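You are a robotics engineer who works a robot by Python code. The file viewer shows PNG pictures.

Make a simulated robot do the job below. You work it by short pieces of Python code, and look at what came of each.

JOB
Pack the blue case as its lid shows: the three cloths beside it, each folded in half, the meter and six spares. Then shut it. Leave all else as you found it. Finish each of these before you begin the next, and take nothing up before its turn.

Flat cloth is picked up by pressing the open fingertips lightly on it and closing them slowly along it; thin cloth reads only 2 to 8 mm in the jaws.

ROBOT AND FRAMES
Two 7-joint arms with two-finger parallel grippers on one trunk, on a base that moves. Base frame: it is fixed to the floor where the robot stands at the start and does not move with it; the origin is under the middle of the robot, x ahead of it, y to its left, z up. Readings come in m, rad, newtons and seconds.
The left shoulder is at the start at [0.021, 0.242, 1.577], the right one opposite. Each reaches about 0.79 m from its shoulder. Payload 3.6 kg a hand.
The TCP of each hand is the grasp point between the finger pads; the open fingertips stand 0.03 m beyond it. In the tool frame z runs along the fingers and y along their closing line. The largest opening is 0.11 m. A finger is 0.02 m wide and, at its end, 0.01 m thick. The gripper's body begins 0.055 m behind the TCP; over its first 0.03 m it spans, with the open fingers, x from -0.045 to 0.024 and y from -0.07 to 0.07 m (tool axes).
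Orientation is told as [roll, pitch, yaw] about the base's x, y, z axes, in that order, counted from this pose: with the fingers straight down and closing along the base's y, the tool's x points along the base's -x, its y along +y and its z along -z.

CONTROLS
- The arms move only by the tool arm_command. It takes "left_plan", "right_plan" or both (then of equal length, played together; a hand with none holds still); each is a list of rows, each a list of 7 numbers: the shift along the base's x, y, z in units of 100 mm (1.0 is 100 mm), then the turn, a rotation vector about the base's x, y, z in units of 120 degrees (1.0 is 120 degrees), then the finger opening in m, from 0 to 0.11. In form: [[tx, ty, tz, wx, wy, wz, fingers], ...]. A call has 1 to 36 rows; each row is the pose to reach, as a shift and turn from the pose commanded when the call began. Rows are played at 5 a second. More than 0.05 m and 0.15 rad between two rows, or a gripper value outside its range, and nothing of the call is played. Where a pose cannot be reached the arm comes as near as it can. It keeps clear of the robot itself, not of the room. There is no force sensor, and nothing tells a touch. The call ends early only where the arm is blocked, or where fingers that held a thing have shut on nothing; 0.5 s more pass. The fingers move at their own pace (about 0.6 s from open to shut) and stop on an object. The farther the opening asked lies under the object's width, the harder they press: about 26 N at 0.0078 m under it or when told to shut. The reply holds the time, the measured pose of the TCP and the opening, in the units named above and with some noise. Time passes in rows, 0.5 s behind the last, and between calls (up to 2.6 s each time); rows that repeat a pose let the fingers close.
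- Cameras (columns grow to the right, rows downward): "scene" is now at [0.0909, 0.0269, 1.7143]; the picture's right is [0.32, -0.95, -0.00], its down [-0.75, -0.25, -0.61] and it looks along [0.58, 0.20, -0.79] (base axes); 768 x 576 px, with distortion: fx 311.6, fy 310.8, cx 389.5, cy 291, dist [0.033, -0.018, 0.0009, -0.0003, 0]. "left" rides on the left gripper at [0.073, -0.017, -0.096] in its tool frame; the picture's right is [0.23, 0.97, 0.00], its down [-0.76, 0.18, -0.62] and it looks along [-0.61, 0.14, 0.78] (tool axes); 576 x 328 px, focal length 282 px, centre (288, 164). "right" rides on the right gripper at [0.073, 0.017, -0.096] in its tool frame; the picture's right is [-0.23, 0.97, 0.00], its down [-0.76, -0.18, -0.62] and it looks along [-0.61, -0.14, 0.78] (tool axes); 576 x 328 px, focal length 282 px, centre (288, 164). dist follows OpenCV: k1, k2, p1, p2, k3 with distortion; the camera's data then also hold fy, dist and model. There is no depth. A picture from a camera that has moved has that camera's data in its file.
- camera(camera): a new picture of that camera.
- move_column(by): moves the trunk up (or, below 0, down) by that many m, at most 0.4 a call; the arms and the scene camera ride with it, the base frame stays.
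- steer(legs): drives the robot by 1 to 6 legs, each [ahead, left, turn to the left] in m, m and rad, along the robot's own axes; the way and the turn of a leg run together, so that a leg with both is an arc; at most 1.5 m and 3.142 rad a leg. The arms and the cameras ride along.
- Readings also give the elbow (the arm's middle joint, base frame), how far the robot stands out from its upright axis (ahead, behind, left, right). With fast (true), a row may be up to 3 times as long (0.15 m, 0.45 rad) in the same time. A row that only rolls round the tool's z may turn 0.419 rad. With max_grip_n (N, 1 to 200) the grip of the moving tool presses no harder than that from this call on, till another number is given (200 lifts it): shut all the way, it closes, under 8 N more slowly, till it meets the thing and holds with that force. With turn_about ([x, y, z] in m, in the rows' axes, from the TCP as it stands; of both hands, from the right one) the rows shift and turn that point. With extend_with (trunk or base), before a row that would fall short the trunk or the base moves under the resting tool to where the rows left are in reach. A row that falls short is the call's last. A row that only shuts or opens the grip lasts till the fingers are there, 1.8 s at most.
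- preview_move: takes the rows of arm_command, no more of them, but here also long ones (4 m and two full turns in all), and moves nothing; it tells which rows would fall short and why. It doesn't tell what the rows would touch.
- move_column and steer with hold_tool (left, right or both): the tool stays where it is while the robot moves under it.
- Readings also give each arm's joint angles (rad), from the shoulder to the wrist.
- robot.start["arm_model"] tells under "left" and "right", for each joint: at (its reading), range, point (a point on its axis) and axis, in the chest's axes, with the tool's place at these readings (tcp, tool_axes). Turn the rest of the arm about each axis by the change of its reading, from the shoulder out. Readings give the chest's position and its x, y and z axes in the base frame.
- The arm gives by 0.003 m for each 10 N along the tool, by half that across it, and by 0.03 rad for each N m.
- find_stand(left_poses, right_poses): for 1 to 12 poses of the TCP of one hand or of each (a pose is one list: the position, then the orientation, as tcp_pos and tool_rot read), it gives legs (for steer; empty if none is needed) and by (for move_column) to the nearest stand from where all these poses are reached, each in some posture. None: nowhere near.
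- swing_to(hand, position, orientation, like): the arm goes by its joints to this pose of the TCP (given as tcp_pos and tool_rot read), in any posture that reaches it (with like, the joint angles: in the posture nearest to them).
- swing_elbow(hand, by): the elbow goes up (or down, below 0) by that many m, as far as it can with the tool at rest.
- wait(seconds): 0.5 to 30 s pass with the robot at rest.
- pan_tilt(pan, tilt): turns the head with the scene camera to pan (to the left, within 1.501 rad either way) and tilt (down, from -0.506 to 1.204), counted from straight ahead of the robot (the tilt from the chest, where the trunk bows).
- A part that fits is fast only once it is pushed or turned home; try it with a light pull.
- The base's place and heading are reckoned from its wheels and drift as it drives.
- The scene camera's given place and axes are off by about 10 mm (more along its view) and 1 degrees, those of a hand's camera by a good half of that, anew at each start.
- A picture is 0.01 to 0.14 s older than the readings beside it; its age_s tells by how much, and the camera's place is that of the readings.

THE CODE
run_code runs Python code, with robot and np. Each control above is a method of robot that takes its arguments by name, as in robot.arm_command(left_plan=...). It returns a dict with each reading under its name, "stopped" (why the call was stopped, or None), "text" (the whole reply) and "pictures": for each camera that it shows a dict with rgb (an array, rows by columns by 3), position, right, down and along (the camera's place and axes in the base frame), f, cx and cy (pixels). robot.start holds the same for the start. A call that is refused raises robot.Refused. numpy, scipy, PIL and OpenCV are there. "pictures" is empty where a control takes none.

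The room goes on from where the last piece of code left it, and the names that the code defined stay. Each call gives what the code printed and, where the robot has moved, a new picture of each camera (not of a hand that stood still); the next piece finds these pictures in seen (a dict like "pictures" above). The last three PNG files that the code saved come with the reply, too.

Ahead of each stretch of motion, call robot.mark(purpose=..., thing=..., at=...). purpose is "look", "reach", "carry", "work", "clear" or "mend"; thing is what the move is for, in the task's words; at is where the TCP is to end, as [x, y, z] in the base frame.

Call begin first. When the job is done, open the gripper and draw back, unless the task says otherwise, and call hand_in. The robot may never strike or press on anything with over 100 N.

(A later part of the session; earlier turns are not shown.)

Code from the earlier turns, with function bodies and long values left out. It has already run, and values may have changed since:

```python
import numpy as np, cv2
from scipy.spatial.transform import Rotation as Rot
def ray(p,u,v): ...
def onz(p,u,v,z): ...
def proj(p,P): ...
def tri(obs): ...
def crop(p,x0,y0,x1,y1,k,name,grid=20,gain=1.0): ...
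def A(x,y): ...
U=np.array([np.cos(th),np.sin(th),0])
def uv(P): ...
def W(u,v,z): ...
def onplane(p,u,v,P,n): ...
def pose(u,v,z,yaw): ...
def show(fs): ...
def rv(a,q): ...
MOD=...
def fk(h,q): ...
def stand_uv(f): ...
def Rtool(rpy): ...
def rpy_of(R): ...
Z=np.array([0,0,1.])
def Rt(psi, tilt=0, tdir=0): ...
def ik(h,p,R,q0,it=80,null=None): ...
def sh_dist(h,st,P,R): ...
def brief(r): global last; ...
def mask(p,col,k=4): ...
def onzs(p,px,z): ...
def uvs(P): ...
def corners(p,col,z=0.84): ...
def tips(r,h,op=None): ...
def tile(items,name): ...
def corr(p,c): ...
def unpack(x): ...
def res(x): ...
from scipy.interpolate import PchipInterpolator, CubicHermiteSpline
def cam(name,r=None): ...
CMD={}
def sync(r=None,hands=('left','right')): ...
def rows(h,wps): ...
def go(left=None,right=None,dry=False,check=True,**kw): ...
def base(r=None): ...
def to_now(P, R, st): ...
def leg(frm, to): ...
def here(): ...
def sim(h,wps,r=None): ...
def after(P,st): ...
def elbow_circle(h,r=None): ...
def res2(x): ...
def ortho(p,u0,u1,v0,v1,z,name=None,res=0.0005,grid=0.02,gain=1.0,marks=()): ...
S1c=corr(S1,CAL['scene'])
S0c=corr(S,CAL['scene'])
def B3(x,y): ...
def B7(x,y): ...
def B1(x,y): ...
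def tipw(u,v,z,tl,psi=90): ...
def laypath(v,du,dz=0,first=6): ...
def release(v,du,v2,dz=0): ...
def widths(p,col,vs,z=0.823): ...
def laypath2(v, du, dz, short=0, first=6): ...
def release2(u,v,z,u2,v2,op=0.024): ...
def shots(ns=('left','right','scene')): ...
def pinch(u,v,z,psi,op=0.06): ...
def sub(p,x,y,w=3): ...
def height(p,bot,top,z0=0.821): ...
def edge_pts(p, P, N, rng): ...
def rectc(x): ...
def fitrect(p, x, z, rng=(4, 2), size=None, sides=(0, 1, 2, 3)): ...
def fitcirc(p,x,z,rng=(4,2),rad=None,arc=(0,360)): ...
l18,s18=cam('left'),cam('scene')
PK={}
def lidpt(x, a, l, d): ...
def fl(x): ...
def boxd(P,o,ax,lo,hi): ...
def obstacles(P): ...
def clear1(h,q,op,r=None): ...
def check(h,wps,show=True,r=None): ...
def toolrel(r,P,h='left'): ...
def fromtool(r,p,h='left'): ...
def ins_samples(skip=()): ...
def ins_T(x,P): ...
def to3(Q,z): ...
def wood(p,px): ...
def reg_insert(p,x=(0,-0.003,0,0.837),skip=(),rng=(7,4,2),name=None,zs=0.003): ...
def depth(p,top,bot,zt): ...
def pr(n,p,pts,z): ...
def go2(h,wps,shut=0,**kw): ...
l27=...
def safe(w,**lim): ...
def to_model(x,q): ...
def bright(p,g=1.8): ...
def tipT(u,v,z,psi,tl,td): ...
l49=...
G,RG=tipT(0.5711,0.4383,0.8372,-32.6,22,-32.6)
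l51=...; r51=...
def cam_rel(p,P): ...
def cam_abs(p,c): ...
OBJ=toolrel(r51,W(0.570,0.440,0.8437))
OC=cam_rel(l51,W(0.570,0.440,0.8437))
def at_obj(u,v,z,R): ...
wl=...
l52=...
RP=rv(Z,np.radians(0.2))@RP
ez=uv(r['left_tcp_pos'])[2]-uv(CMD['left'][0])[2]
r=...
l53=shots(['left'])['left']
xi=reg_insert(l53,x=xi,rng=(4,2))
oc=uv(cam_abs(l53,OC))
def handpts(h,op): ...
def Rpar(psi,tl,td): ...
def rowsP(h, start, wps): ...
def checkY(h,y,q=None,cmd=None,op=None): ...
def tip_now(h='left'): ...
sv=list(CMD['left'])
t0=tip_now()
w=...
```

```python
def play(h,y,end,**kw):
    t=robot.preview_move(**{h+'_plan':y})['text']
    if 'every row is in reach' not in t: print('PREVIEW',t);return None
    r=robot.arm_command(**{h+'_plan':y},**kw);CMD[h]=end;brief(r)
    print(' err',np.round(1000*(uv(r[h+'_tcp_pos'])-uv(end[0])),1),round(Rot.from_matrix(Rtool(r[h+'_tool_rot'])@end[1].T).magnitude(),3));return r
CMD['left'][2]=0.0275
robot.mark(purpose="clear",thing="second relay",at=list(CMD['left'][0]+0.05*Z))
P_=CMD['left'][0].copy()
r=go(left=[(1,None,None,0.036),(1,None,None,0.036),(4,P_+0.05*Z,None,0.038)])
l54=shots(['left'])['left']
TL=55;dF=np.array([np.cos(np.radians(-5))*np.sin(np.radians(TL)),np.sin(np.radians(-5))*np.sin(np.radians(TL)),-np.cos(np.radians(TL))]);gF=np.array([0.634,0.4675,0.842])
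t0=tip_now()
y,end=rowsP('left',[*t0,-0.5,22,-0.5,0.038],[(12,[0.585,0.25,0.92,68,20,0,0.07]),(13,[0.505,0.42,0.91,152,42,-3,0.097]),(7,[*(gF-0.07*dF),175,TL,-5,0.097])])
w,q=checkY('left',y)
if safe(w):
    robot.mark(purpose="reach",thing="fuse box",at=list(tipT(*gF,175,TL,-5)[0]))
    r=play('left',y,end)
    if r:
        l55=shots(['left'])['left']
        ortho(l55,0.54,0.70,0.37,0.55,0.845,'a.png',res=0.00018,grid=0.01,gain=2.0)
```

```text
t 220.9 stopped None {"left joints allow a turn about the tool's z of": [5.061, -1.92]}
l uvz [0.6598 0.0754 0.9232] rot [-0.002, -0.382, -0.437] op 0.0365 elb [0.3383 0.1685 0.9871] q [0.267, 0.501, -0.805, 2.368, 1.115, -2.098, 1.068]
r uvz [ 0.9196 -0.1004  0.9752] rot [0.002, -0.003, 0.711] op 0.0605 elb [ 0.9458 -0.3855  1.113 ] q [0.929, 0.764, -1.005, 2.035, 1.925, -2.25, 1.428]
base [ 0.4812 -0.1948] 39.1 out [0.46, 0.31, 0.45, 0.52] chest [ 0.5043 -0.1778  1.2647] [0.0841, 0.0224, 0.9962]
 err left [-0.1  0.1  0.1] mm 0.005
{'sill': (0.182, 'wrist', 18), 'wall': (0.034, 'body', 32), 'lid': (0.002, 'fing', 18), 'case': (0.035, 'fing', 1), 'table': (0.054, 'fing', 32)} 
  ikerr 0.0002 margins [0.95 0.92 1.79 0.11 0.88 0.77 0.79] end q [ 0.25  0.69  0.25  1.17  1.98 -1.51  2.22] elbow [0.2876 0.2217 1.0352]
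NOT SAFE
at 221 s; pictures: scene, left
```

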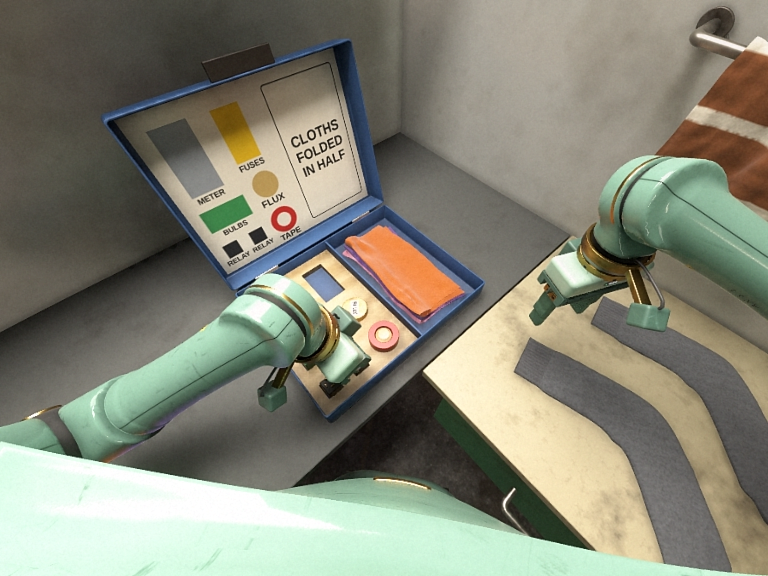

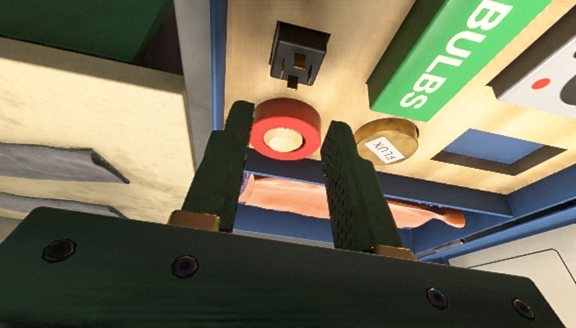

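```python
y,end=rowsP('left',[*t0,-0.5,22,-0.5,0.038],[(12,[0.55,0.24,0.92,68,20,0,0.07]),(13,[0.485,0.42,0.91,152,42,-3,0.097]),(7,[*(gF-0.07*dF),175,TL,-5,0.097])])
w,q=checkY('left',y)
if safe(w):
    robot.mark(purpose="reach",thing="fuse box",at=list(tipT(*gF,175,TL,-5)[0]))
    r=play('left',y,end)
    if r:
        l55=shots(['left'])['left']
        ortho(l55,0.54,0.70,0.37,0.55,0.845,'a.png',res=0.00018,grid=0.01,gain=2.0)
```

```text
{'sill': (0.183, 'wrist', 18), 'wall': (0.034, 'body', 32), 'lid': (0.011, 'fing', 32), 'case': (0.034, 'fing', 1), 'table': (0.054, 'fing', 32)} 
  ikerr 0.0002 margins [0.81 0.92 1.79 0.05 0.83 0.77 0.81] end q [ 0.23  0.74  0.18  1.17  2.03 -1.44  2.19] elbow [0.2783 0.2266 1.0432]
t 227.7 stopped None {"left joints allow a turn about the tool's z of": [5.236, -1.222]}
l uvz [0.5538 0.4747 0.8991] rot [0.007, 0.958, 2.632] op 0.0973 elb [0.282  0.2253 1.0409] q [0.241, 0.724, 0.201, 1.169, 2.012, -1.47, 2.204]
r uvz [ 0.9197 -0.1002  0.9753] rot [0.002, -0.003, 0.711] op 0.0605 elb [ 0.9458 -0.3855  1.113 ] q [0.929, 0.764, -1.005, 2.035, 1.923, -2.25, 1.426]
base [ 0.4813 -0.1947] 39.1 out [0.55, 0.31, 0.64, 0.51] chest [ 0.5043 -0.1776  1.265 ] [0.0841, 0.0225, 0.9962]
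 err [ 1.4  0.1 -0.3] 0.005
at 228 s; pictures: scene, left, a.png
```

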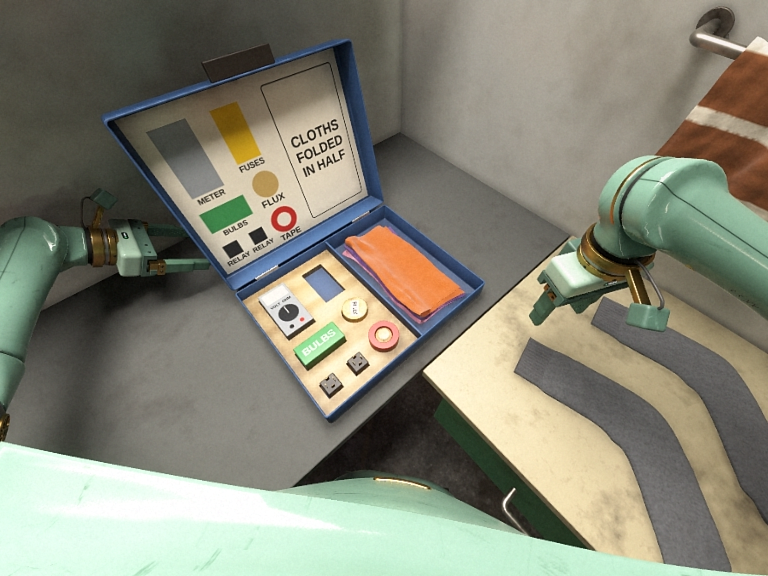

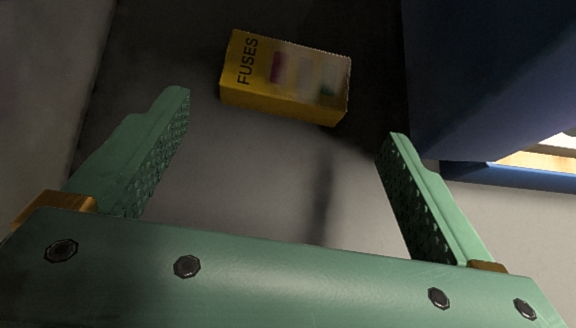

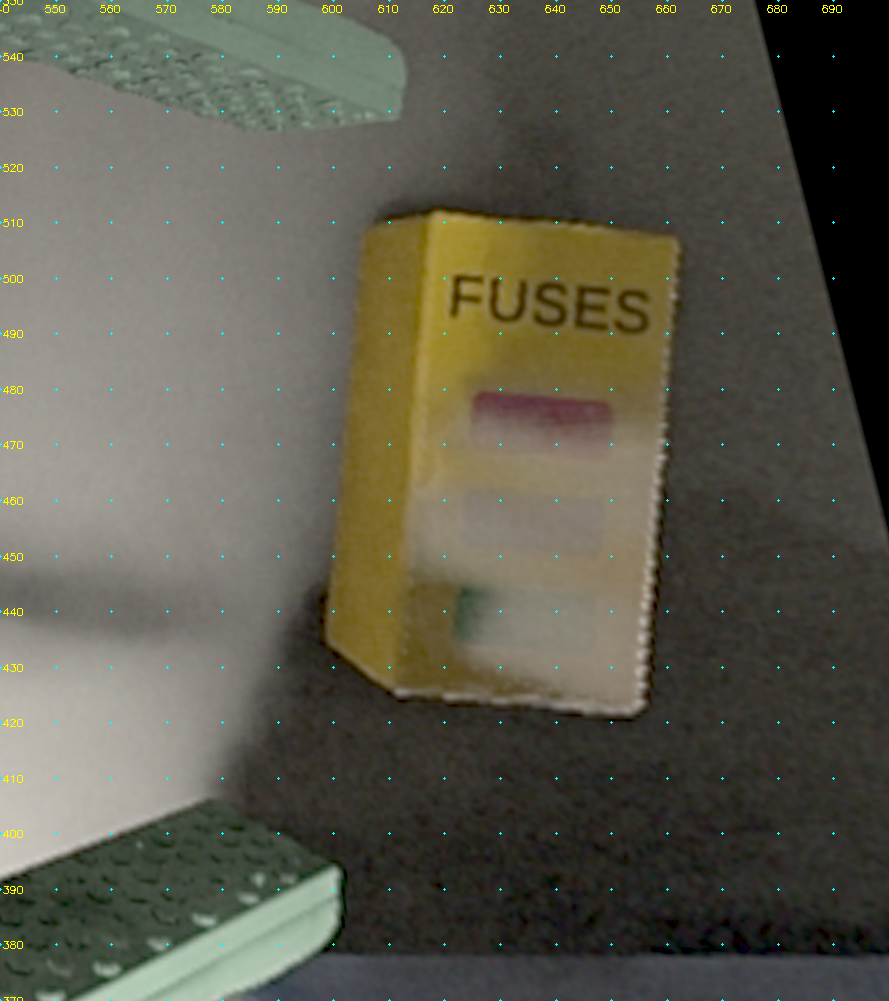

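```python
for z in(0.842,0.845,0.848): print(z,fitrect(bright(l55),[0.6365-(z-.845)*.65,0.4665,0.0455,0.0872,-5],z,rng=(3,2)))
print('h',height(l55,(219,102),(220,82),0.820),uv(l55['position']))
crop(l55,370,0,576,200,5,'a.png',grid=10,gain=2.2)
for px in[(410,138),(420,157),(500,125),(576,92)]: print('lid edge',px,uv(onplane(l55,*px,W(0.581,0,0),U)))
print('lid bottom back edge',uv(onz(l55,404,60,0.85)),uv(onz(l55,408,120,0.85)))
```

```text
0.842 (array([ 0.6383,  0.466 ,  0.0461,  0.0885, -4.753 ]), [(0, 25), (1, 25), (2, 24), (3, 21)])
0.845 (array([ 0.6363,  0.4665,  0.0453,  0.0869, -4.7377]), [(0, 25), (1, 25), (2, 24), (3, 22)])
0.848 (array([ 0.6342,  0.467 ,  0.0445,  0.0854, -4.7432]), [(0, 25), (1, 25), (2, 24), (3, 22)])
h (array([0.6181, 0.5124, 0.82  ]), np.float64(0.8471596596674336)) [0.5223 0.4947 1.0112]
lid edge (410, 138) [0.581  0.4039 0.8818]
lid edge (420, 157) [0.581  0.3782 0.8542]
lid edge (500, 125) [0.581  0.3752 0.9092]
lid edge (576, 92) [0.581  0.3756 0.9404]
lid bottom back edge [0.657  0.3819 0.85  ] [0.6087 0.3821 0.85  ]
at 228 s; pictures: a.png
```

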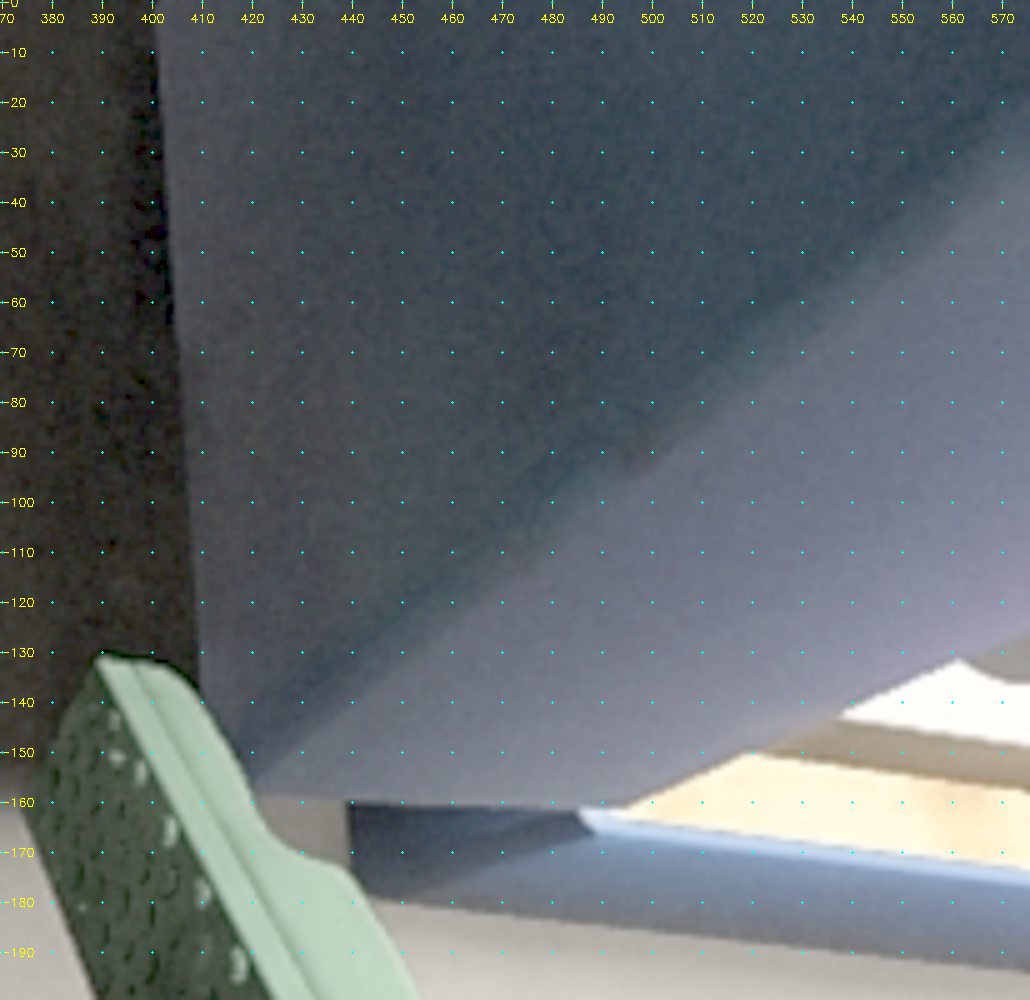

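```python
s0=[*tip_now(),175,TL,-5,0.097];gF=np.array([0.6375,0.4664,0.8417])
y,end=rowsP('left',s0,[(8,[*gF,175.25,TL,-4.75,0.097])])
w,q=checkY('left',y)
if safe(w,lid=-0.002):
    r=play('left',y,end)
    l56=shots(['left'])['left'];x2,k=fitrect(bright(l56),[0.6363,0.4665,0.0453,0.0869,-4.75],0.845,rng=(5,2));print(x2,k)
    if np.linalg.norm(np.array(r['left_tcp_pos'])-end[0])<0.0025 and np.linalg.norm(x2[:2]-[0.6363,0.4665])<0.003 and sum(n for _,n in k)>45:
        r=go(left=[(1,None,None,0.0),(1,None,None,0.0)],max_grip_n=7)
        l57=shots(['left'])['left'];r57=last
        for z in(0.843,0.845,0.847): print(z,fitrect(bright(l57),x2+np.array([-.4,.2,0,0,0])*(z-0.845),z,rng=(3,2)))
```

```text
{'sill': (0.256, 'upper', 1), 'wall': (0.034, 'body', 1), 'lid': (0.0, 'fing', 8), 'case': (0.058, 'fing', 8), 'table': (0.014, 'fing', 8)} 
  ikerr 0.0002 margins [1.4  1.   2.37 0.97 0.86 1.4  0.81] end q [ 0.39  0.59  0.11  1.01  1.87 -1.37  2.1 ] elbow [0.3356 0.2257 1.0275]
t 229.7 stopped None {"left joints allow a turn about the tool's z of": [5.061, -0.873]}
l uvz [0.6141 0.4687 0.8588] rot [0.005, 0.96, 2.639] op 0.0973 elb [0.3349 0.2264 1.028 ] q [0.396, 0.599, 0.099, 1.005, 1.874, -1.37, 2.107]
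r uvz [ 0.9196 -0.1003  0.9753] rot [0.002, -0.003, 0.711] op 0.0605 elb [ 0.9458 -0.3855  1.113 ] q [0.929, 0.764, -1.005, 2.035, 1.925, -2.25, 1.426]
base [ 0.4812 -0.1948] 39.1 out [0.59, 0.31, 0.6, 0.51] chest [ 0.5042 -0.1777  1.265 ] [0.084, 0.0224, 0.9962]
 err [ 1.1  0.3 -0.1] 0.003
[ 0.6376  0.4659  0.0452  0.0866 -4.9588] [(0, 25), (1, 25), (2, 25), (3, 18)]
t 230.8 stopped None {"left joints allow a turn about the tool's z of": [5.061, -0.873]}
l uvz [0.614  0.4686 0.8591] rot [0.007, 0.96, 2.642] op 0.0877 elb [0.3349 0.2264 1.028 ] q [0.394, 0.599, 0.099, 1.009, 1.876, -1.368, 2.11]
r uvz [ 0.9198 -0.1004  0.9752] rot [0.002, -0.003, 0.711] op 0.0605 elb [ 0.9458 -0.3855  1.113 ] q [0.929, 0.764, -1.005, 2.035, 1.923, -2.248, 1.426]
base [ 0.4813 -0.1947] 39.1 out [0.59, 0.31, 0.6, 0.52] chest [ 0.5043 -0.1777  1.2651] [0.084, 0.0224, 0.9962]
 err left [1.  0.2 0.2] mm 0.005
0.843 (array([ 0.6386,  0.4645,  0.046 ,  0.0879, -4.3333]), [(0, 25), (1, 25), (2, 19), (3, 17)])
0.845 (array([ 0.6377,  0.4649,  0.0453,  0.0866, -4.414 ]), [(0, 25), (1, 25), (2, 20), (3, 17)])
0.847 (array([ 0.6368,  0.4656,  0.0446,  0.0859, -4.404 ]), [(0, 25), (1, 25), (2, 13), (3, 19)])
at 231 s; pictures: scene, left
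```

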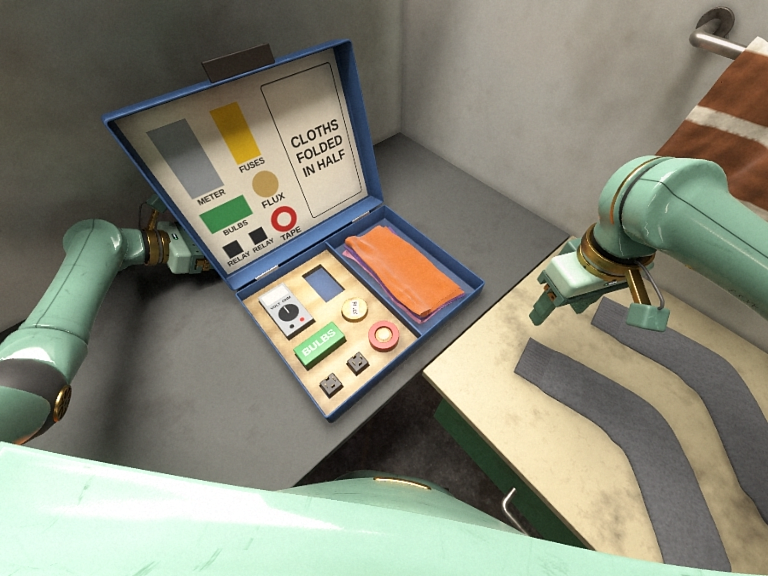

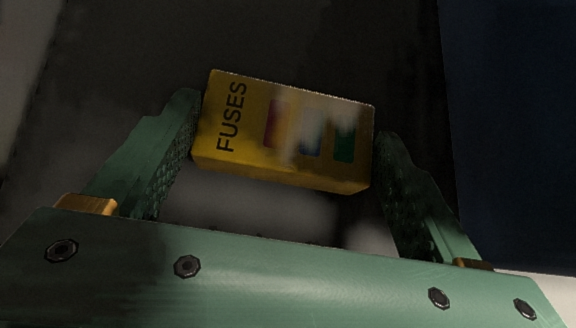

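```python
OC=cam_rel(l57,W(0.6382,0.4647,0.844))
s0=[*tip_now(),175.25,TL,-4.75,0.0]
y,end=rowsP('left',s0,[(4,[0.605,0.472,0.86,175.25,TL,-4.75,0]),(4,[0.525,0.465,0.882,175.25,TL,-4.75,0]),(7,[0.535,0.28,0.91,178,TL,-2,0]),(7,[0.705,0.262,0.905,179.15,TL,-0.85,0]),(4,[0.726,0.262,0.867,179.15,TL,-0.85,0])])
w,q=checkY('left',y,op=0.0877)
if safe(w,lid=0.003):
    robot.mark(purpose="carry",thing="fuse box",at=list(tipT(0.726,0.262,0.85,179.15,TL,-0.85)[0]))
    r=play('left',y,end)
    if r:
        l58=shots(['left'])['left'];xi=reg_insert(l58,x=(0,-0.004,0.5,0.839),name='a.png')
        oc=uv(cam_abs(l58,OC));print(oc,fitrect(bright(l58,1.2),[oc[0],oc[1],0.0456,0.0872,-0.5],oc[2],rng=(3,2)),'pocket',ins_T(xi,PK['fuses'][:2]),-0.96+xi[2])
```

```text
{'sill': (0.253, 'wrist', 12), 'wall': (0.035, 'body', 4), 'lid': (0.004, 'fing', 1), 'case': (0.015, 'fing', 26), 'table': (0.016, 'fing', 1)} 
  ikerr 0.0002 margins [0.63 0.73 2.08 0.38 0.75 1.37 0.14] end q [ 0.01  0.33 -0.03  1.86  1.21 -1.13  2.74] elbow [0.3072 0.1029 0.9668]
t 236.4 stopped None {"left joints allow a turn about the tool's z of": [6.283, -0.349]}
l uvz [0.7022 0.2622 0.8842] rot [0.003, 0.962, 2.705] op 0.0877 elb [0.3134 0.0945 0.963 ] q [0.007, 0.291, 0.002, 1.862, 1.216, -1.169, 2.723]
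r uvz [ 0.9198 -0.1004  0.9752] rot [0.002, -0.003, 0.711] op 0.0605 elb [ 0.9458 -0.3855  1.113 ] q [0.927, 0.764, -1.005, 2.033, 1.923, -2.248, 1.426]
base [ 0.4813 -0.1947] 39.1 out [0.52, 0.31, 0.39, 0.52] chest [ 0.5043 -0.1777  1.2653] [0.0839, 0.0223, 0.9962]
 err [ 0.7 -0.2 -0. ] 0.003
insert [-0.0017 -0.0021  0.7668  0.8397] inliers 52 of 52 {'flux': 4, 'fuses0': 1, 'fuses1': 1, 'fuses2': 3, 'fuses3': 26, 'relayB1': 10, 'relayB2': 4, 'relayB3': 3}
[0.7266 0.2601 0.869 ] (array([ 0.726 ,  0.2601,  0.045 ,  0.0869, -0.8902]), [(0, 18), (1, 25), (2, 19), (3, 25)]) pocket [0.7237 0.2629] -0.19315557771356395
at 236 s; pictures: scene, left, a.png
```

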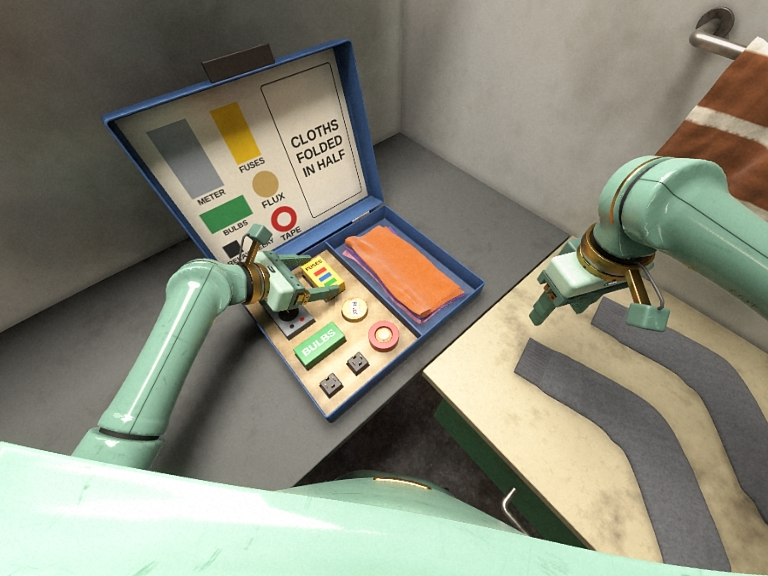

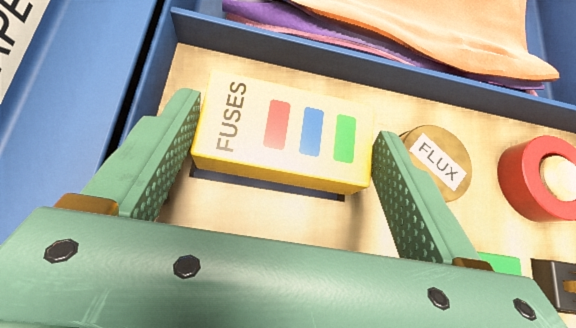

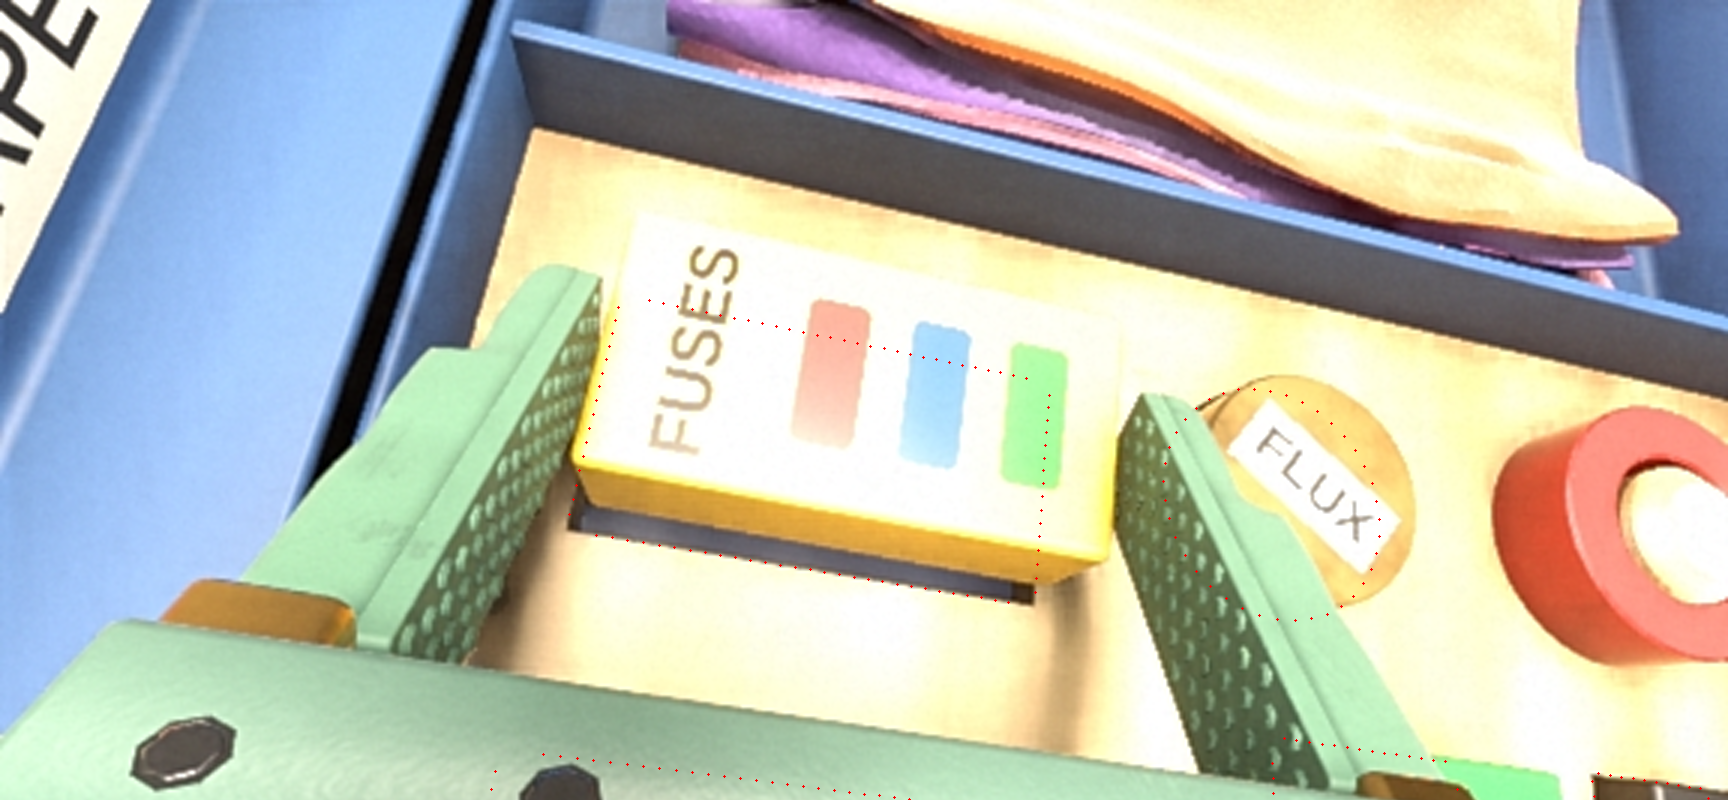

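```python
pr('pocket edge',l58,[(189,175.7),(344.7,201.5)],xi[3]);pr('box bottom',l58,[(197,168.3),(347.5,194.8)],0.844)
s0=[*tip_now(),179.15,TL,-0.85,0.0];tg=[0.726-0.0027,0.262+0.0028]
y,end=rowsP('left',s0,[(2,[*tg,0.866,179.7,TL,-0.3,0]),(3,[*tg,0.859,179.7,TL,-0.3,0])])
w,q=checkY('left',y,op=0.0877)
r=play('left',y,end)
if uv(r['left_tcp_pos'])[2]-uv(end[0])[2]<0.001:
    l59=shots(['left'])['left'];oc=uv(cam_abs(l59,OC));f_,k=fitrect(bright(l59,1.2),[oc[0],oc[1],0.0456,0.0872,-0.3],oc[2],rng=(3,2));print(oc,f_,k)
    crop(l59,170,50,400,220,6,'a.png',grid=10)
```

```text
pocket edge [[0.7002, 0.3073], [0.6997, 0.218]]
box bottom [[0.704, 0.3034], [0.703, 0.2183]]
{'sill': (0.301, 'upper', 1), 'wall': (0.252, 'body', 2), 'lid': (0.011, 'body', 5), 'case': (0.01, 'fing', 4), 'table': (0.031, 'fing', 5)} 
  ikerr 0.0 margins [1.15 0.69 2.56 0.65 1.65 1.69 0.28] end q [-0.    0.29  0.01  1.84  1.22 -1.15  2.69] elbow [0.3123 0.0923 0.9633]
t 237.6 stopped None {"left joints allow a turn about the tool's z of": [6.283, -0.349]}
l uvz [0.7    0.2652 0.8758] rot [0.004, 0.962, 2.714] op 0.0877 elb [0.3129 0.0933 0.9629] q [0.002, 0.288, 0.005, 1.838, 1.218, -1.147, 2.693]
r uvz [ 0.9198 -0.1004  0.9752] rot [0.002, -0.003, 0.711] op 0.0605 elb [ 0.9458 -0.3855  1.113 ] q [0.927, 0.764, -1.005, 2.033, 1.923, -2.248, 1.426]
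base [ 0.4812 -0.1948] 39.1 out [0.52, 0.31, 0.39, 0.51] chest [ 0.5043 -0.1777  1.2652] [0.0839, 0.0224, 0.9962]
 err [ 1.3  0.2 -0.4] 0.003
[0.7244 0.2633 0.8607] [ 0.7239  0.2634  0.0451  0.087  -0.3811] [(0, 22), (1, 24), (2, 16), (3, 25)]
at 238 s; pictures: scene, left, a.png
```

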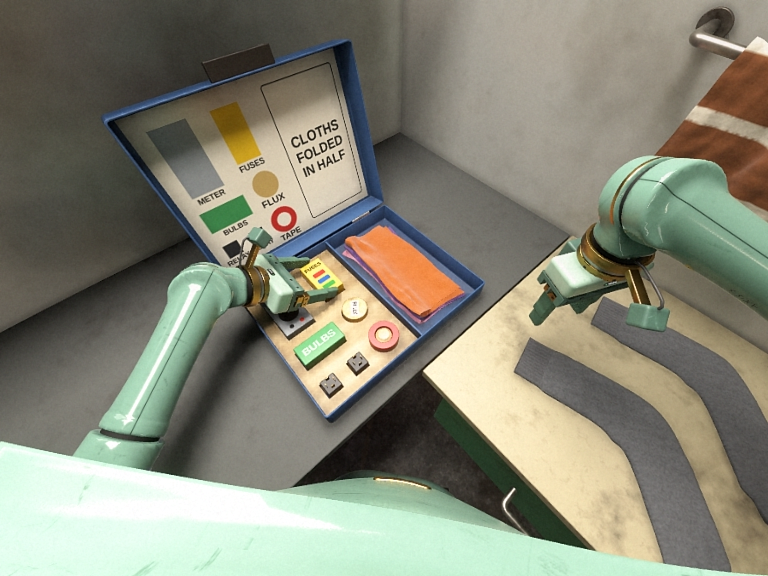

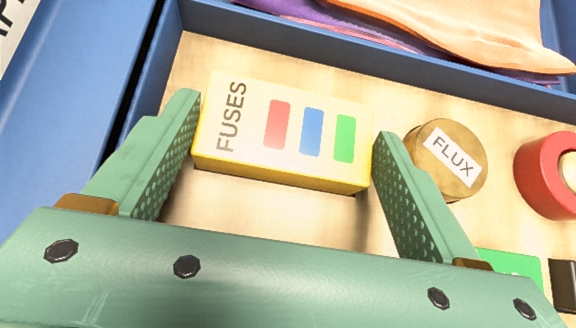

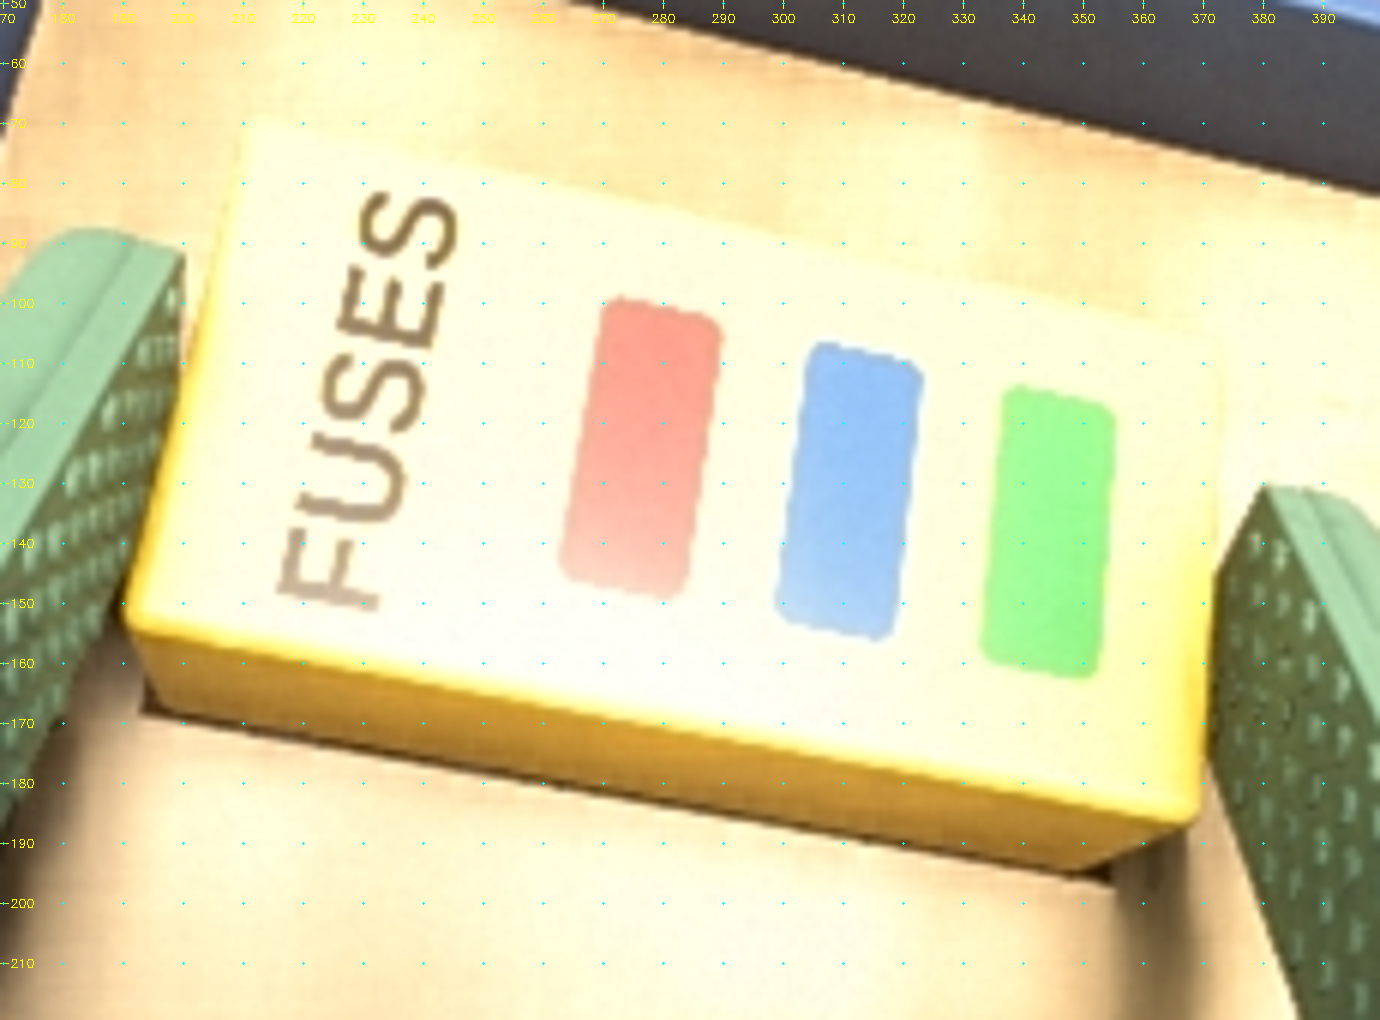

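```python
y,end=rowsP('left',[*tip_now(),179.7,TL,-0.3,0.0],[(3,[*tg,0.8503,179.7,TL,-0.3,0])])
r=play('left',y,end)
l60=shots(['left'])['left'];oc=uv(cam_abs(l60,OC));print(oc,fitrect(bright(l60,1.2),[oc[0],oc[1],0.0456,0.0872,-0.3],oc[2],rng=(3,2)))
crop(S1c,70,125,130,190,14,'a.png',grid=0,gain=1.5)
crop(S0c,480,115,540,160,16,'b.png',grid=0,gain=1.5)
crop(s18,290,330,490,430,7,'c.png',grid=0,gain=1.6)
```

```text
t 238.7 stopped None {"left joints allow a turn about the tool's z of": [6.283, -0.524]}
l uvz [0.6997 0.2646 0.8678] rot [0.003, 0.96, 2.714] op 0.0877 elb [0.3129 0.0909 0.962 ] q [-0.002, 0.283, 0.003, 1.815, 1.218, -1.127, 2.663]
r uvz [ 0.9197 -0.1004  0.9753] rot [0.002, -0.003, 0.711] op 0.0605 elb [ 0.9458 -0.3855  1.113 ] q [0.927, 0.764, -1.005, 2.033, 1.923, -2.248, 1.426]
base [ 0.4813 -0.1947] 39.1 out [0.52, 0.31, 0.39, 0.52] chest [ 0.5042 -0.1777  1.2653] [0.0839, 0.0223, 0.9962]
 err [ 0.9 -0.4  0.3] 0.002
[0.7241 0.2627 0.8527] (array([ 0.7235,  0.2628,  0.045 ,  0.087 , -0.3264]), [(0, 23), (1, 22), (2, 17), (3, 25)])
at 239 s; pictures: scene, left, a.png, b.png, c.png
```

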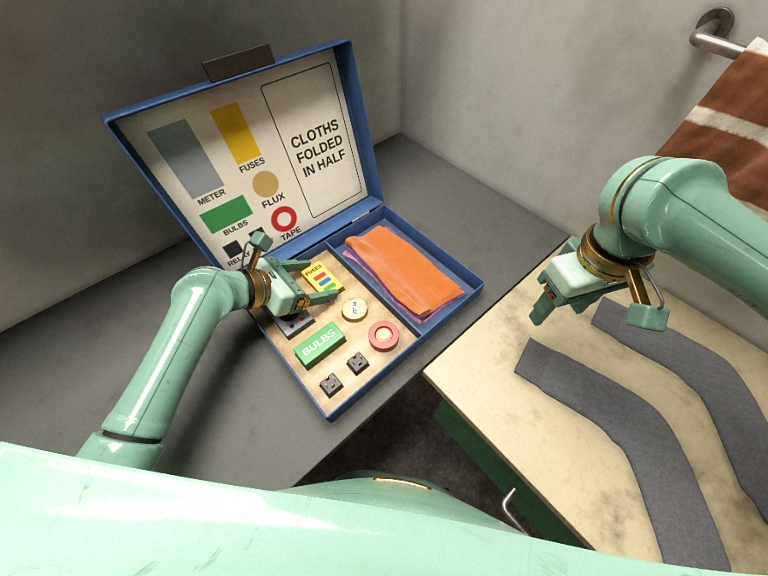

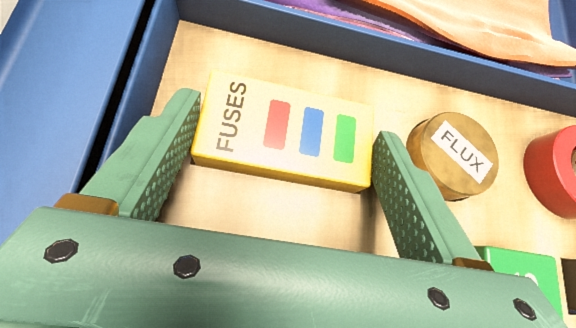

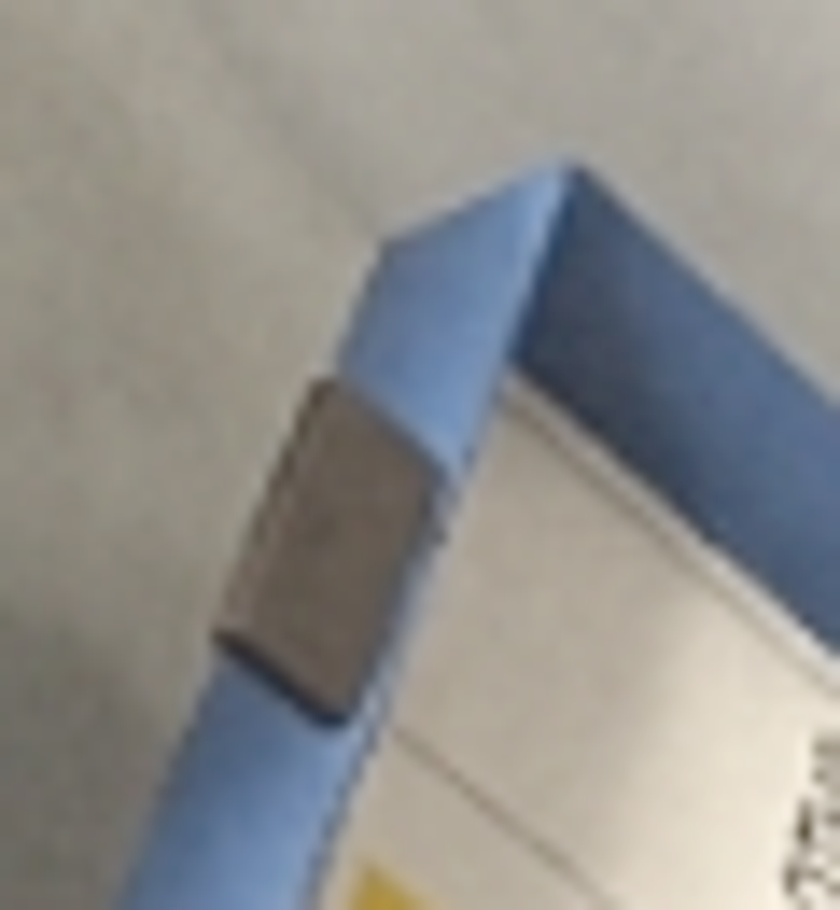

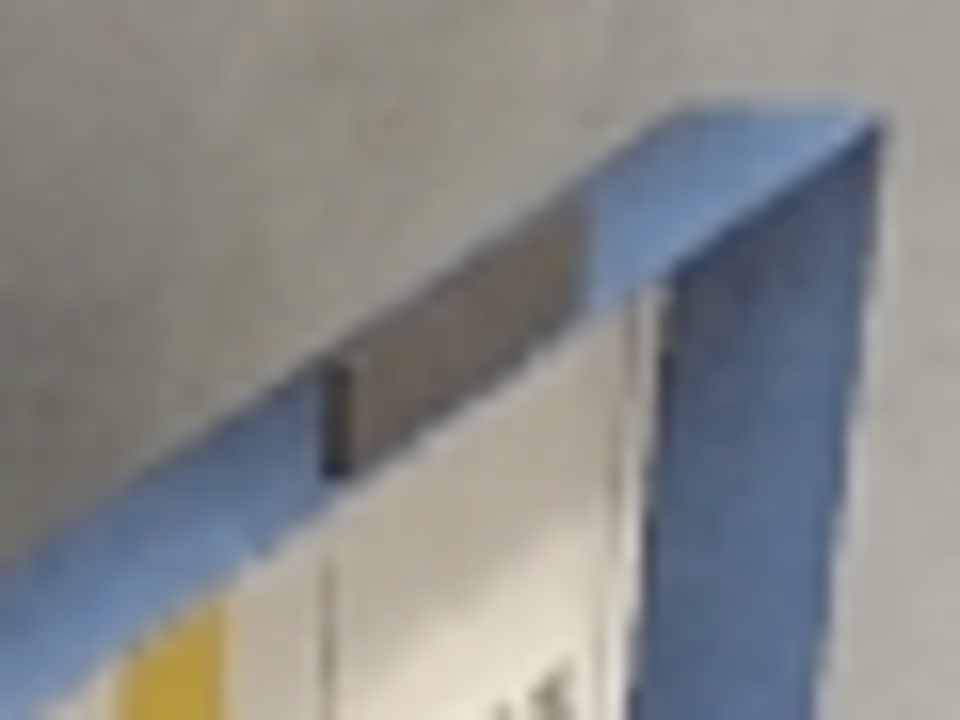

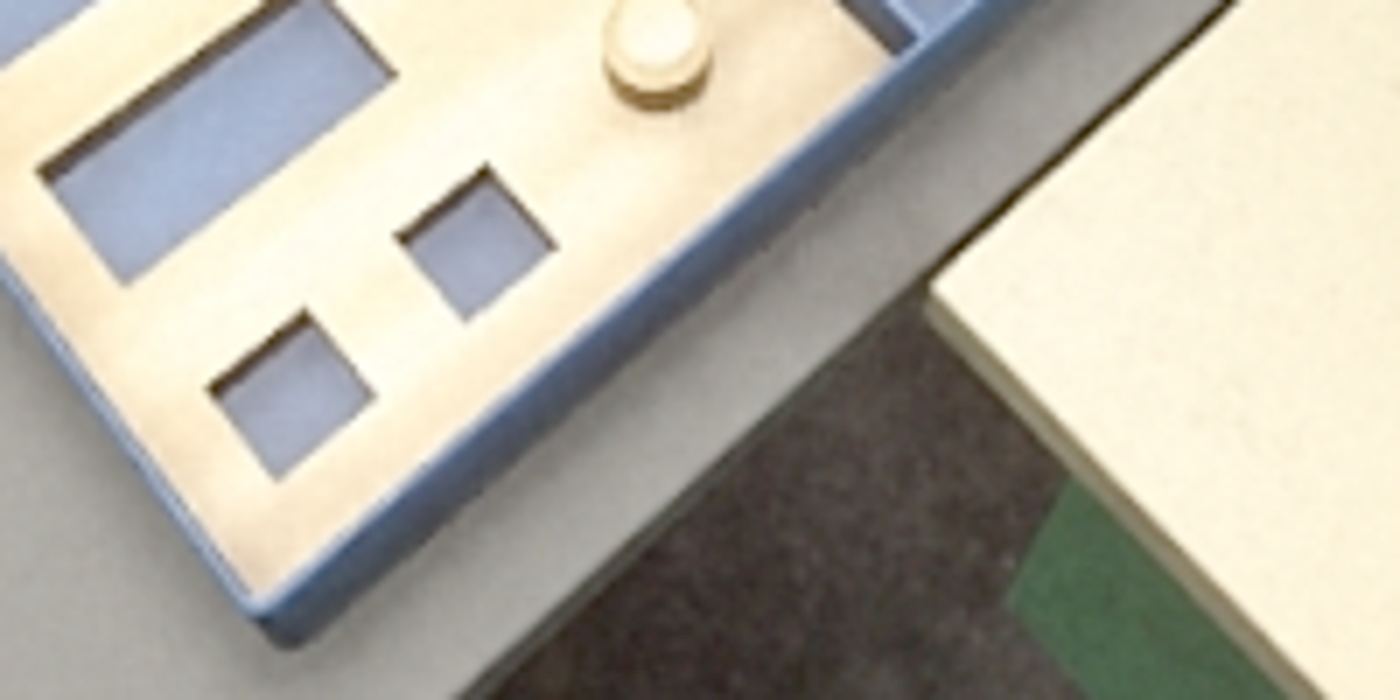

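```python
s30=shots()
from PIL import Image
Image.fromarray(s30['scene']['rgb']).resize((1536,1152),Image.BICUBIC).save('a.png')
Image.fromarray(s30['left']['rgb']).resize((1152,656),Image.BICUBIC).save('b.png')
Image.fromarray(s18['rgb'] if 'rgb' in s18 else s18['scene']['rgb']).resize((1536,1152),Image.BICUBIC).save('c.png')
print(MOD['left']['rg'],MOD['right']['rg'])
```

```text
[[-1.1519  2.9671]
 [-0.4014  2.5656]
 [-2.5656  2.5656]
 [ 0.0349  2.5133]
 [-2.8623  2.8623]
 [-2.8623  2.8623]
 [-3.002   3.002 ]] [[-1.1519  2.9671]
 [-0.4014  2.5656]
 [-2.5656  2.5656]
 [ 0.0349  2.5133]
 [-2.8623  2.8623]
 [-2.8623  2.8623]
 [-3.002   3.002 ]]
at 239 s; pictures: a.png, b.png, c.png
```

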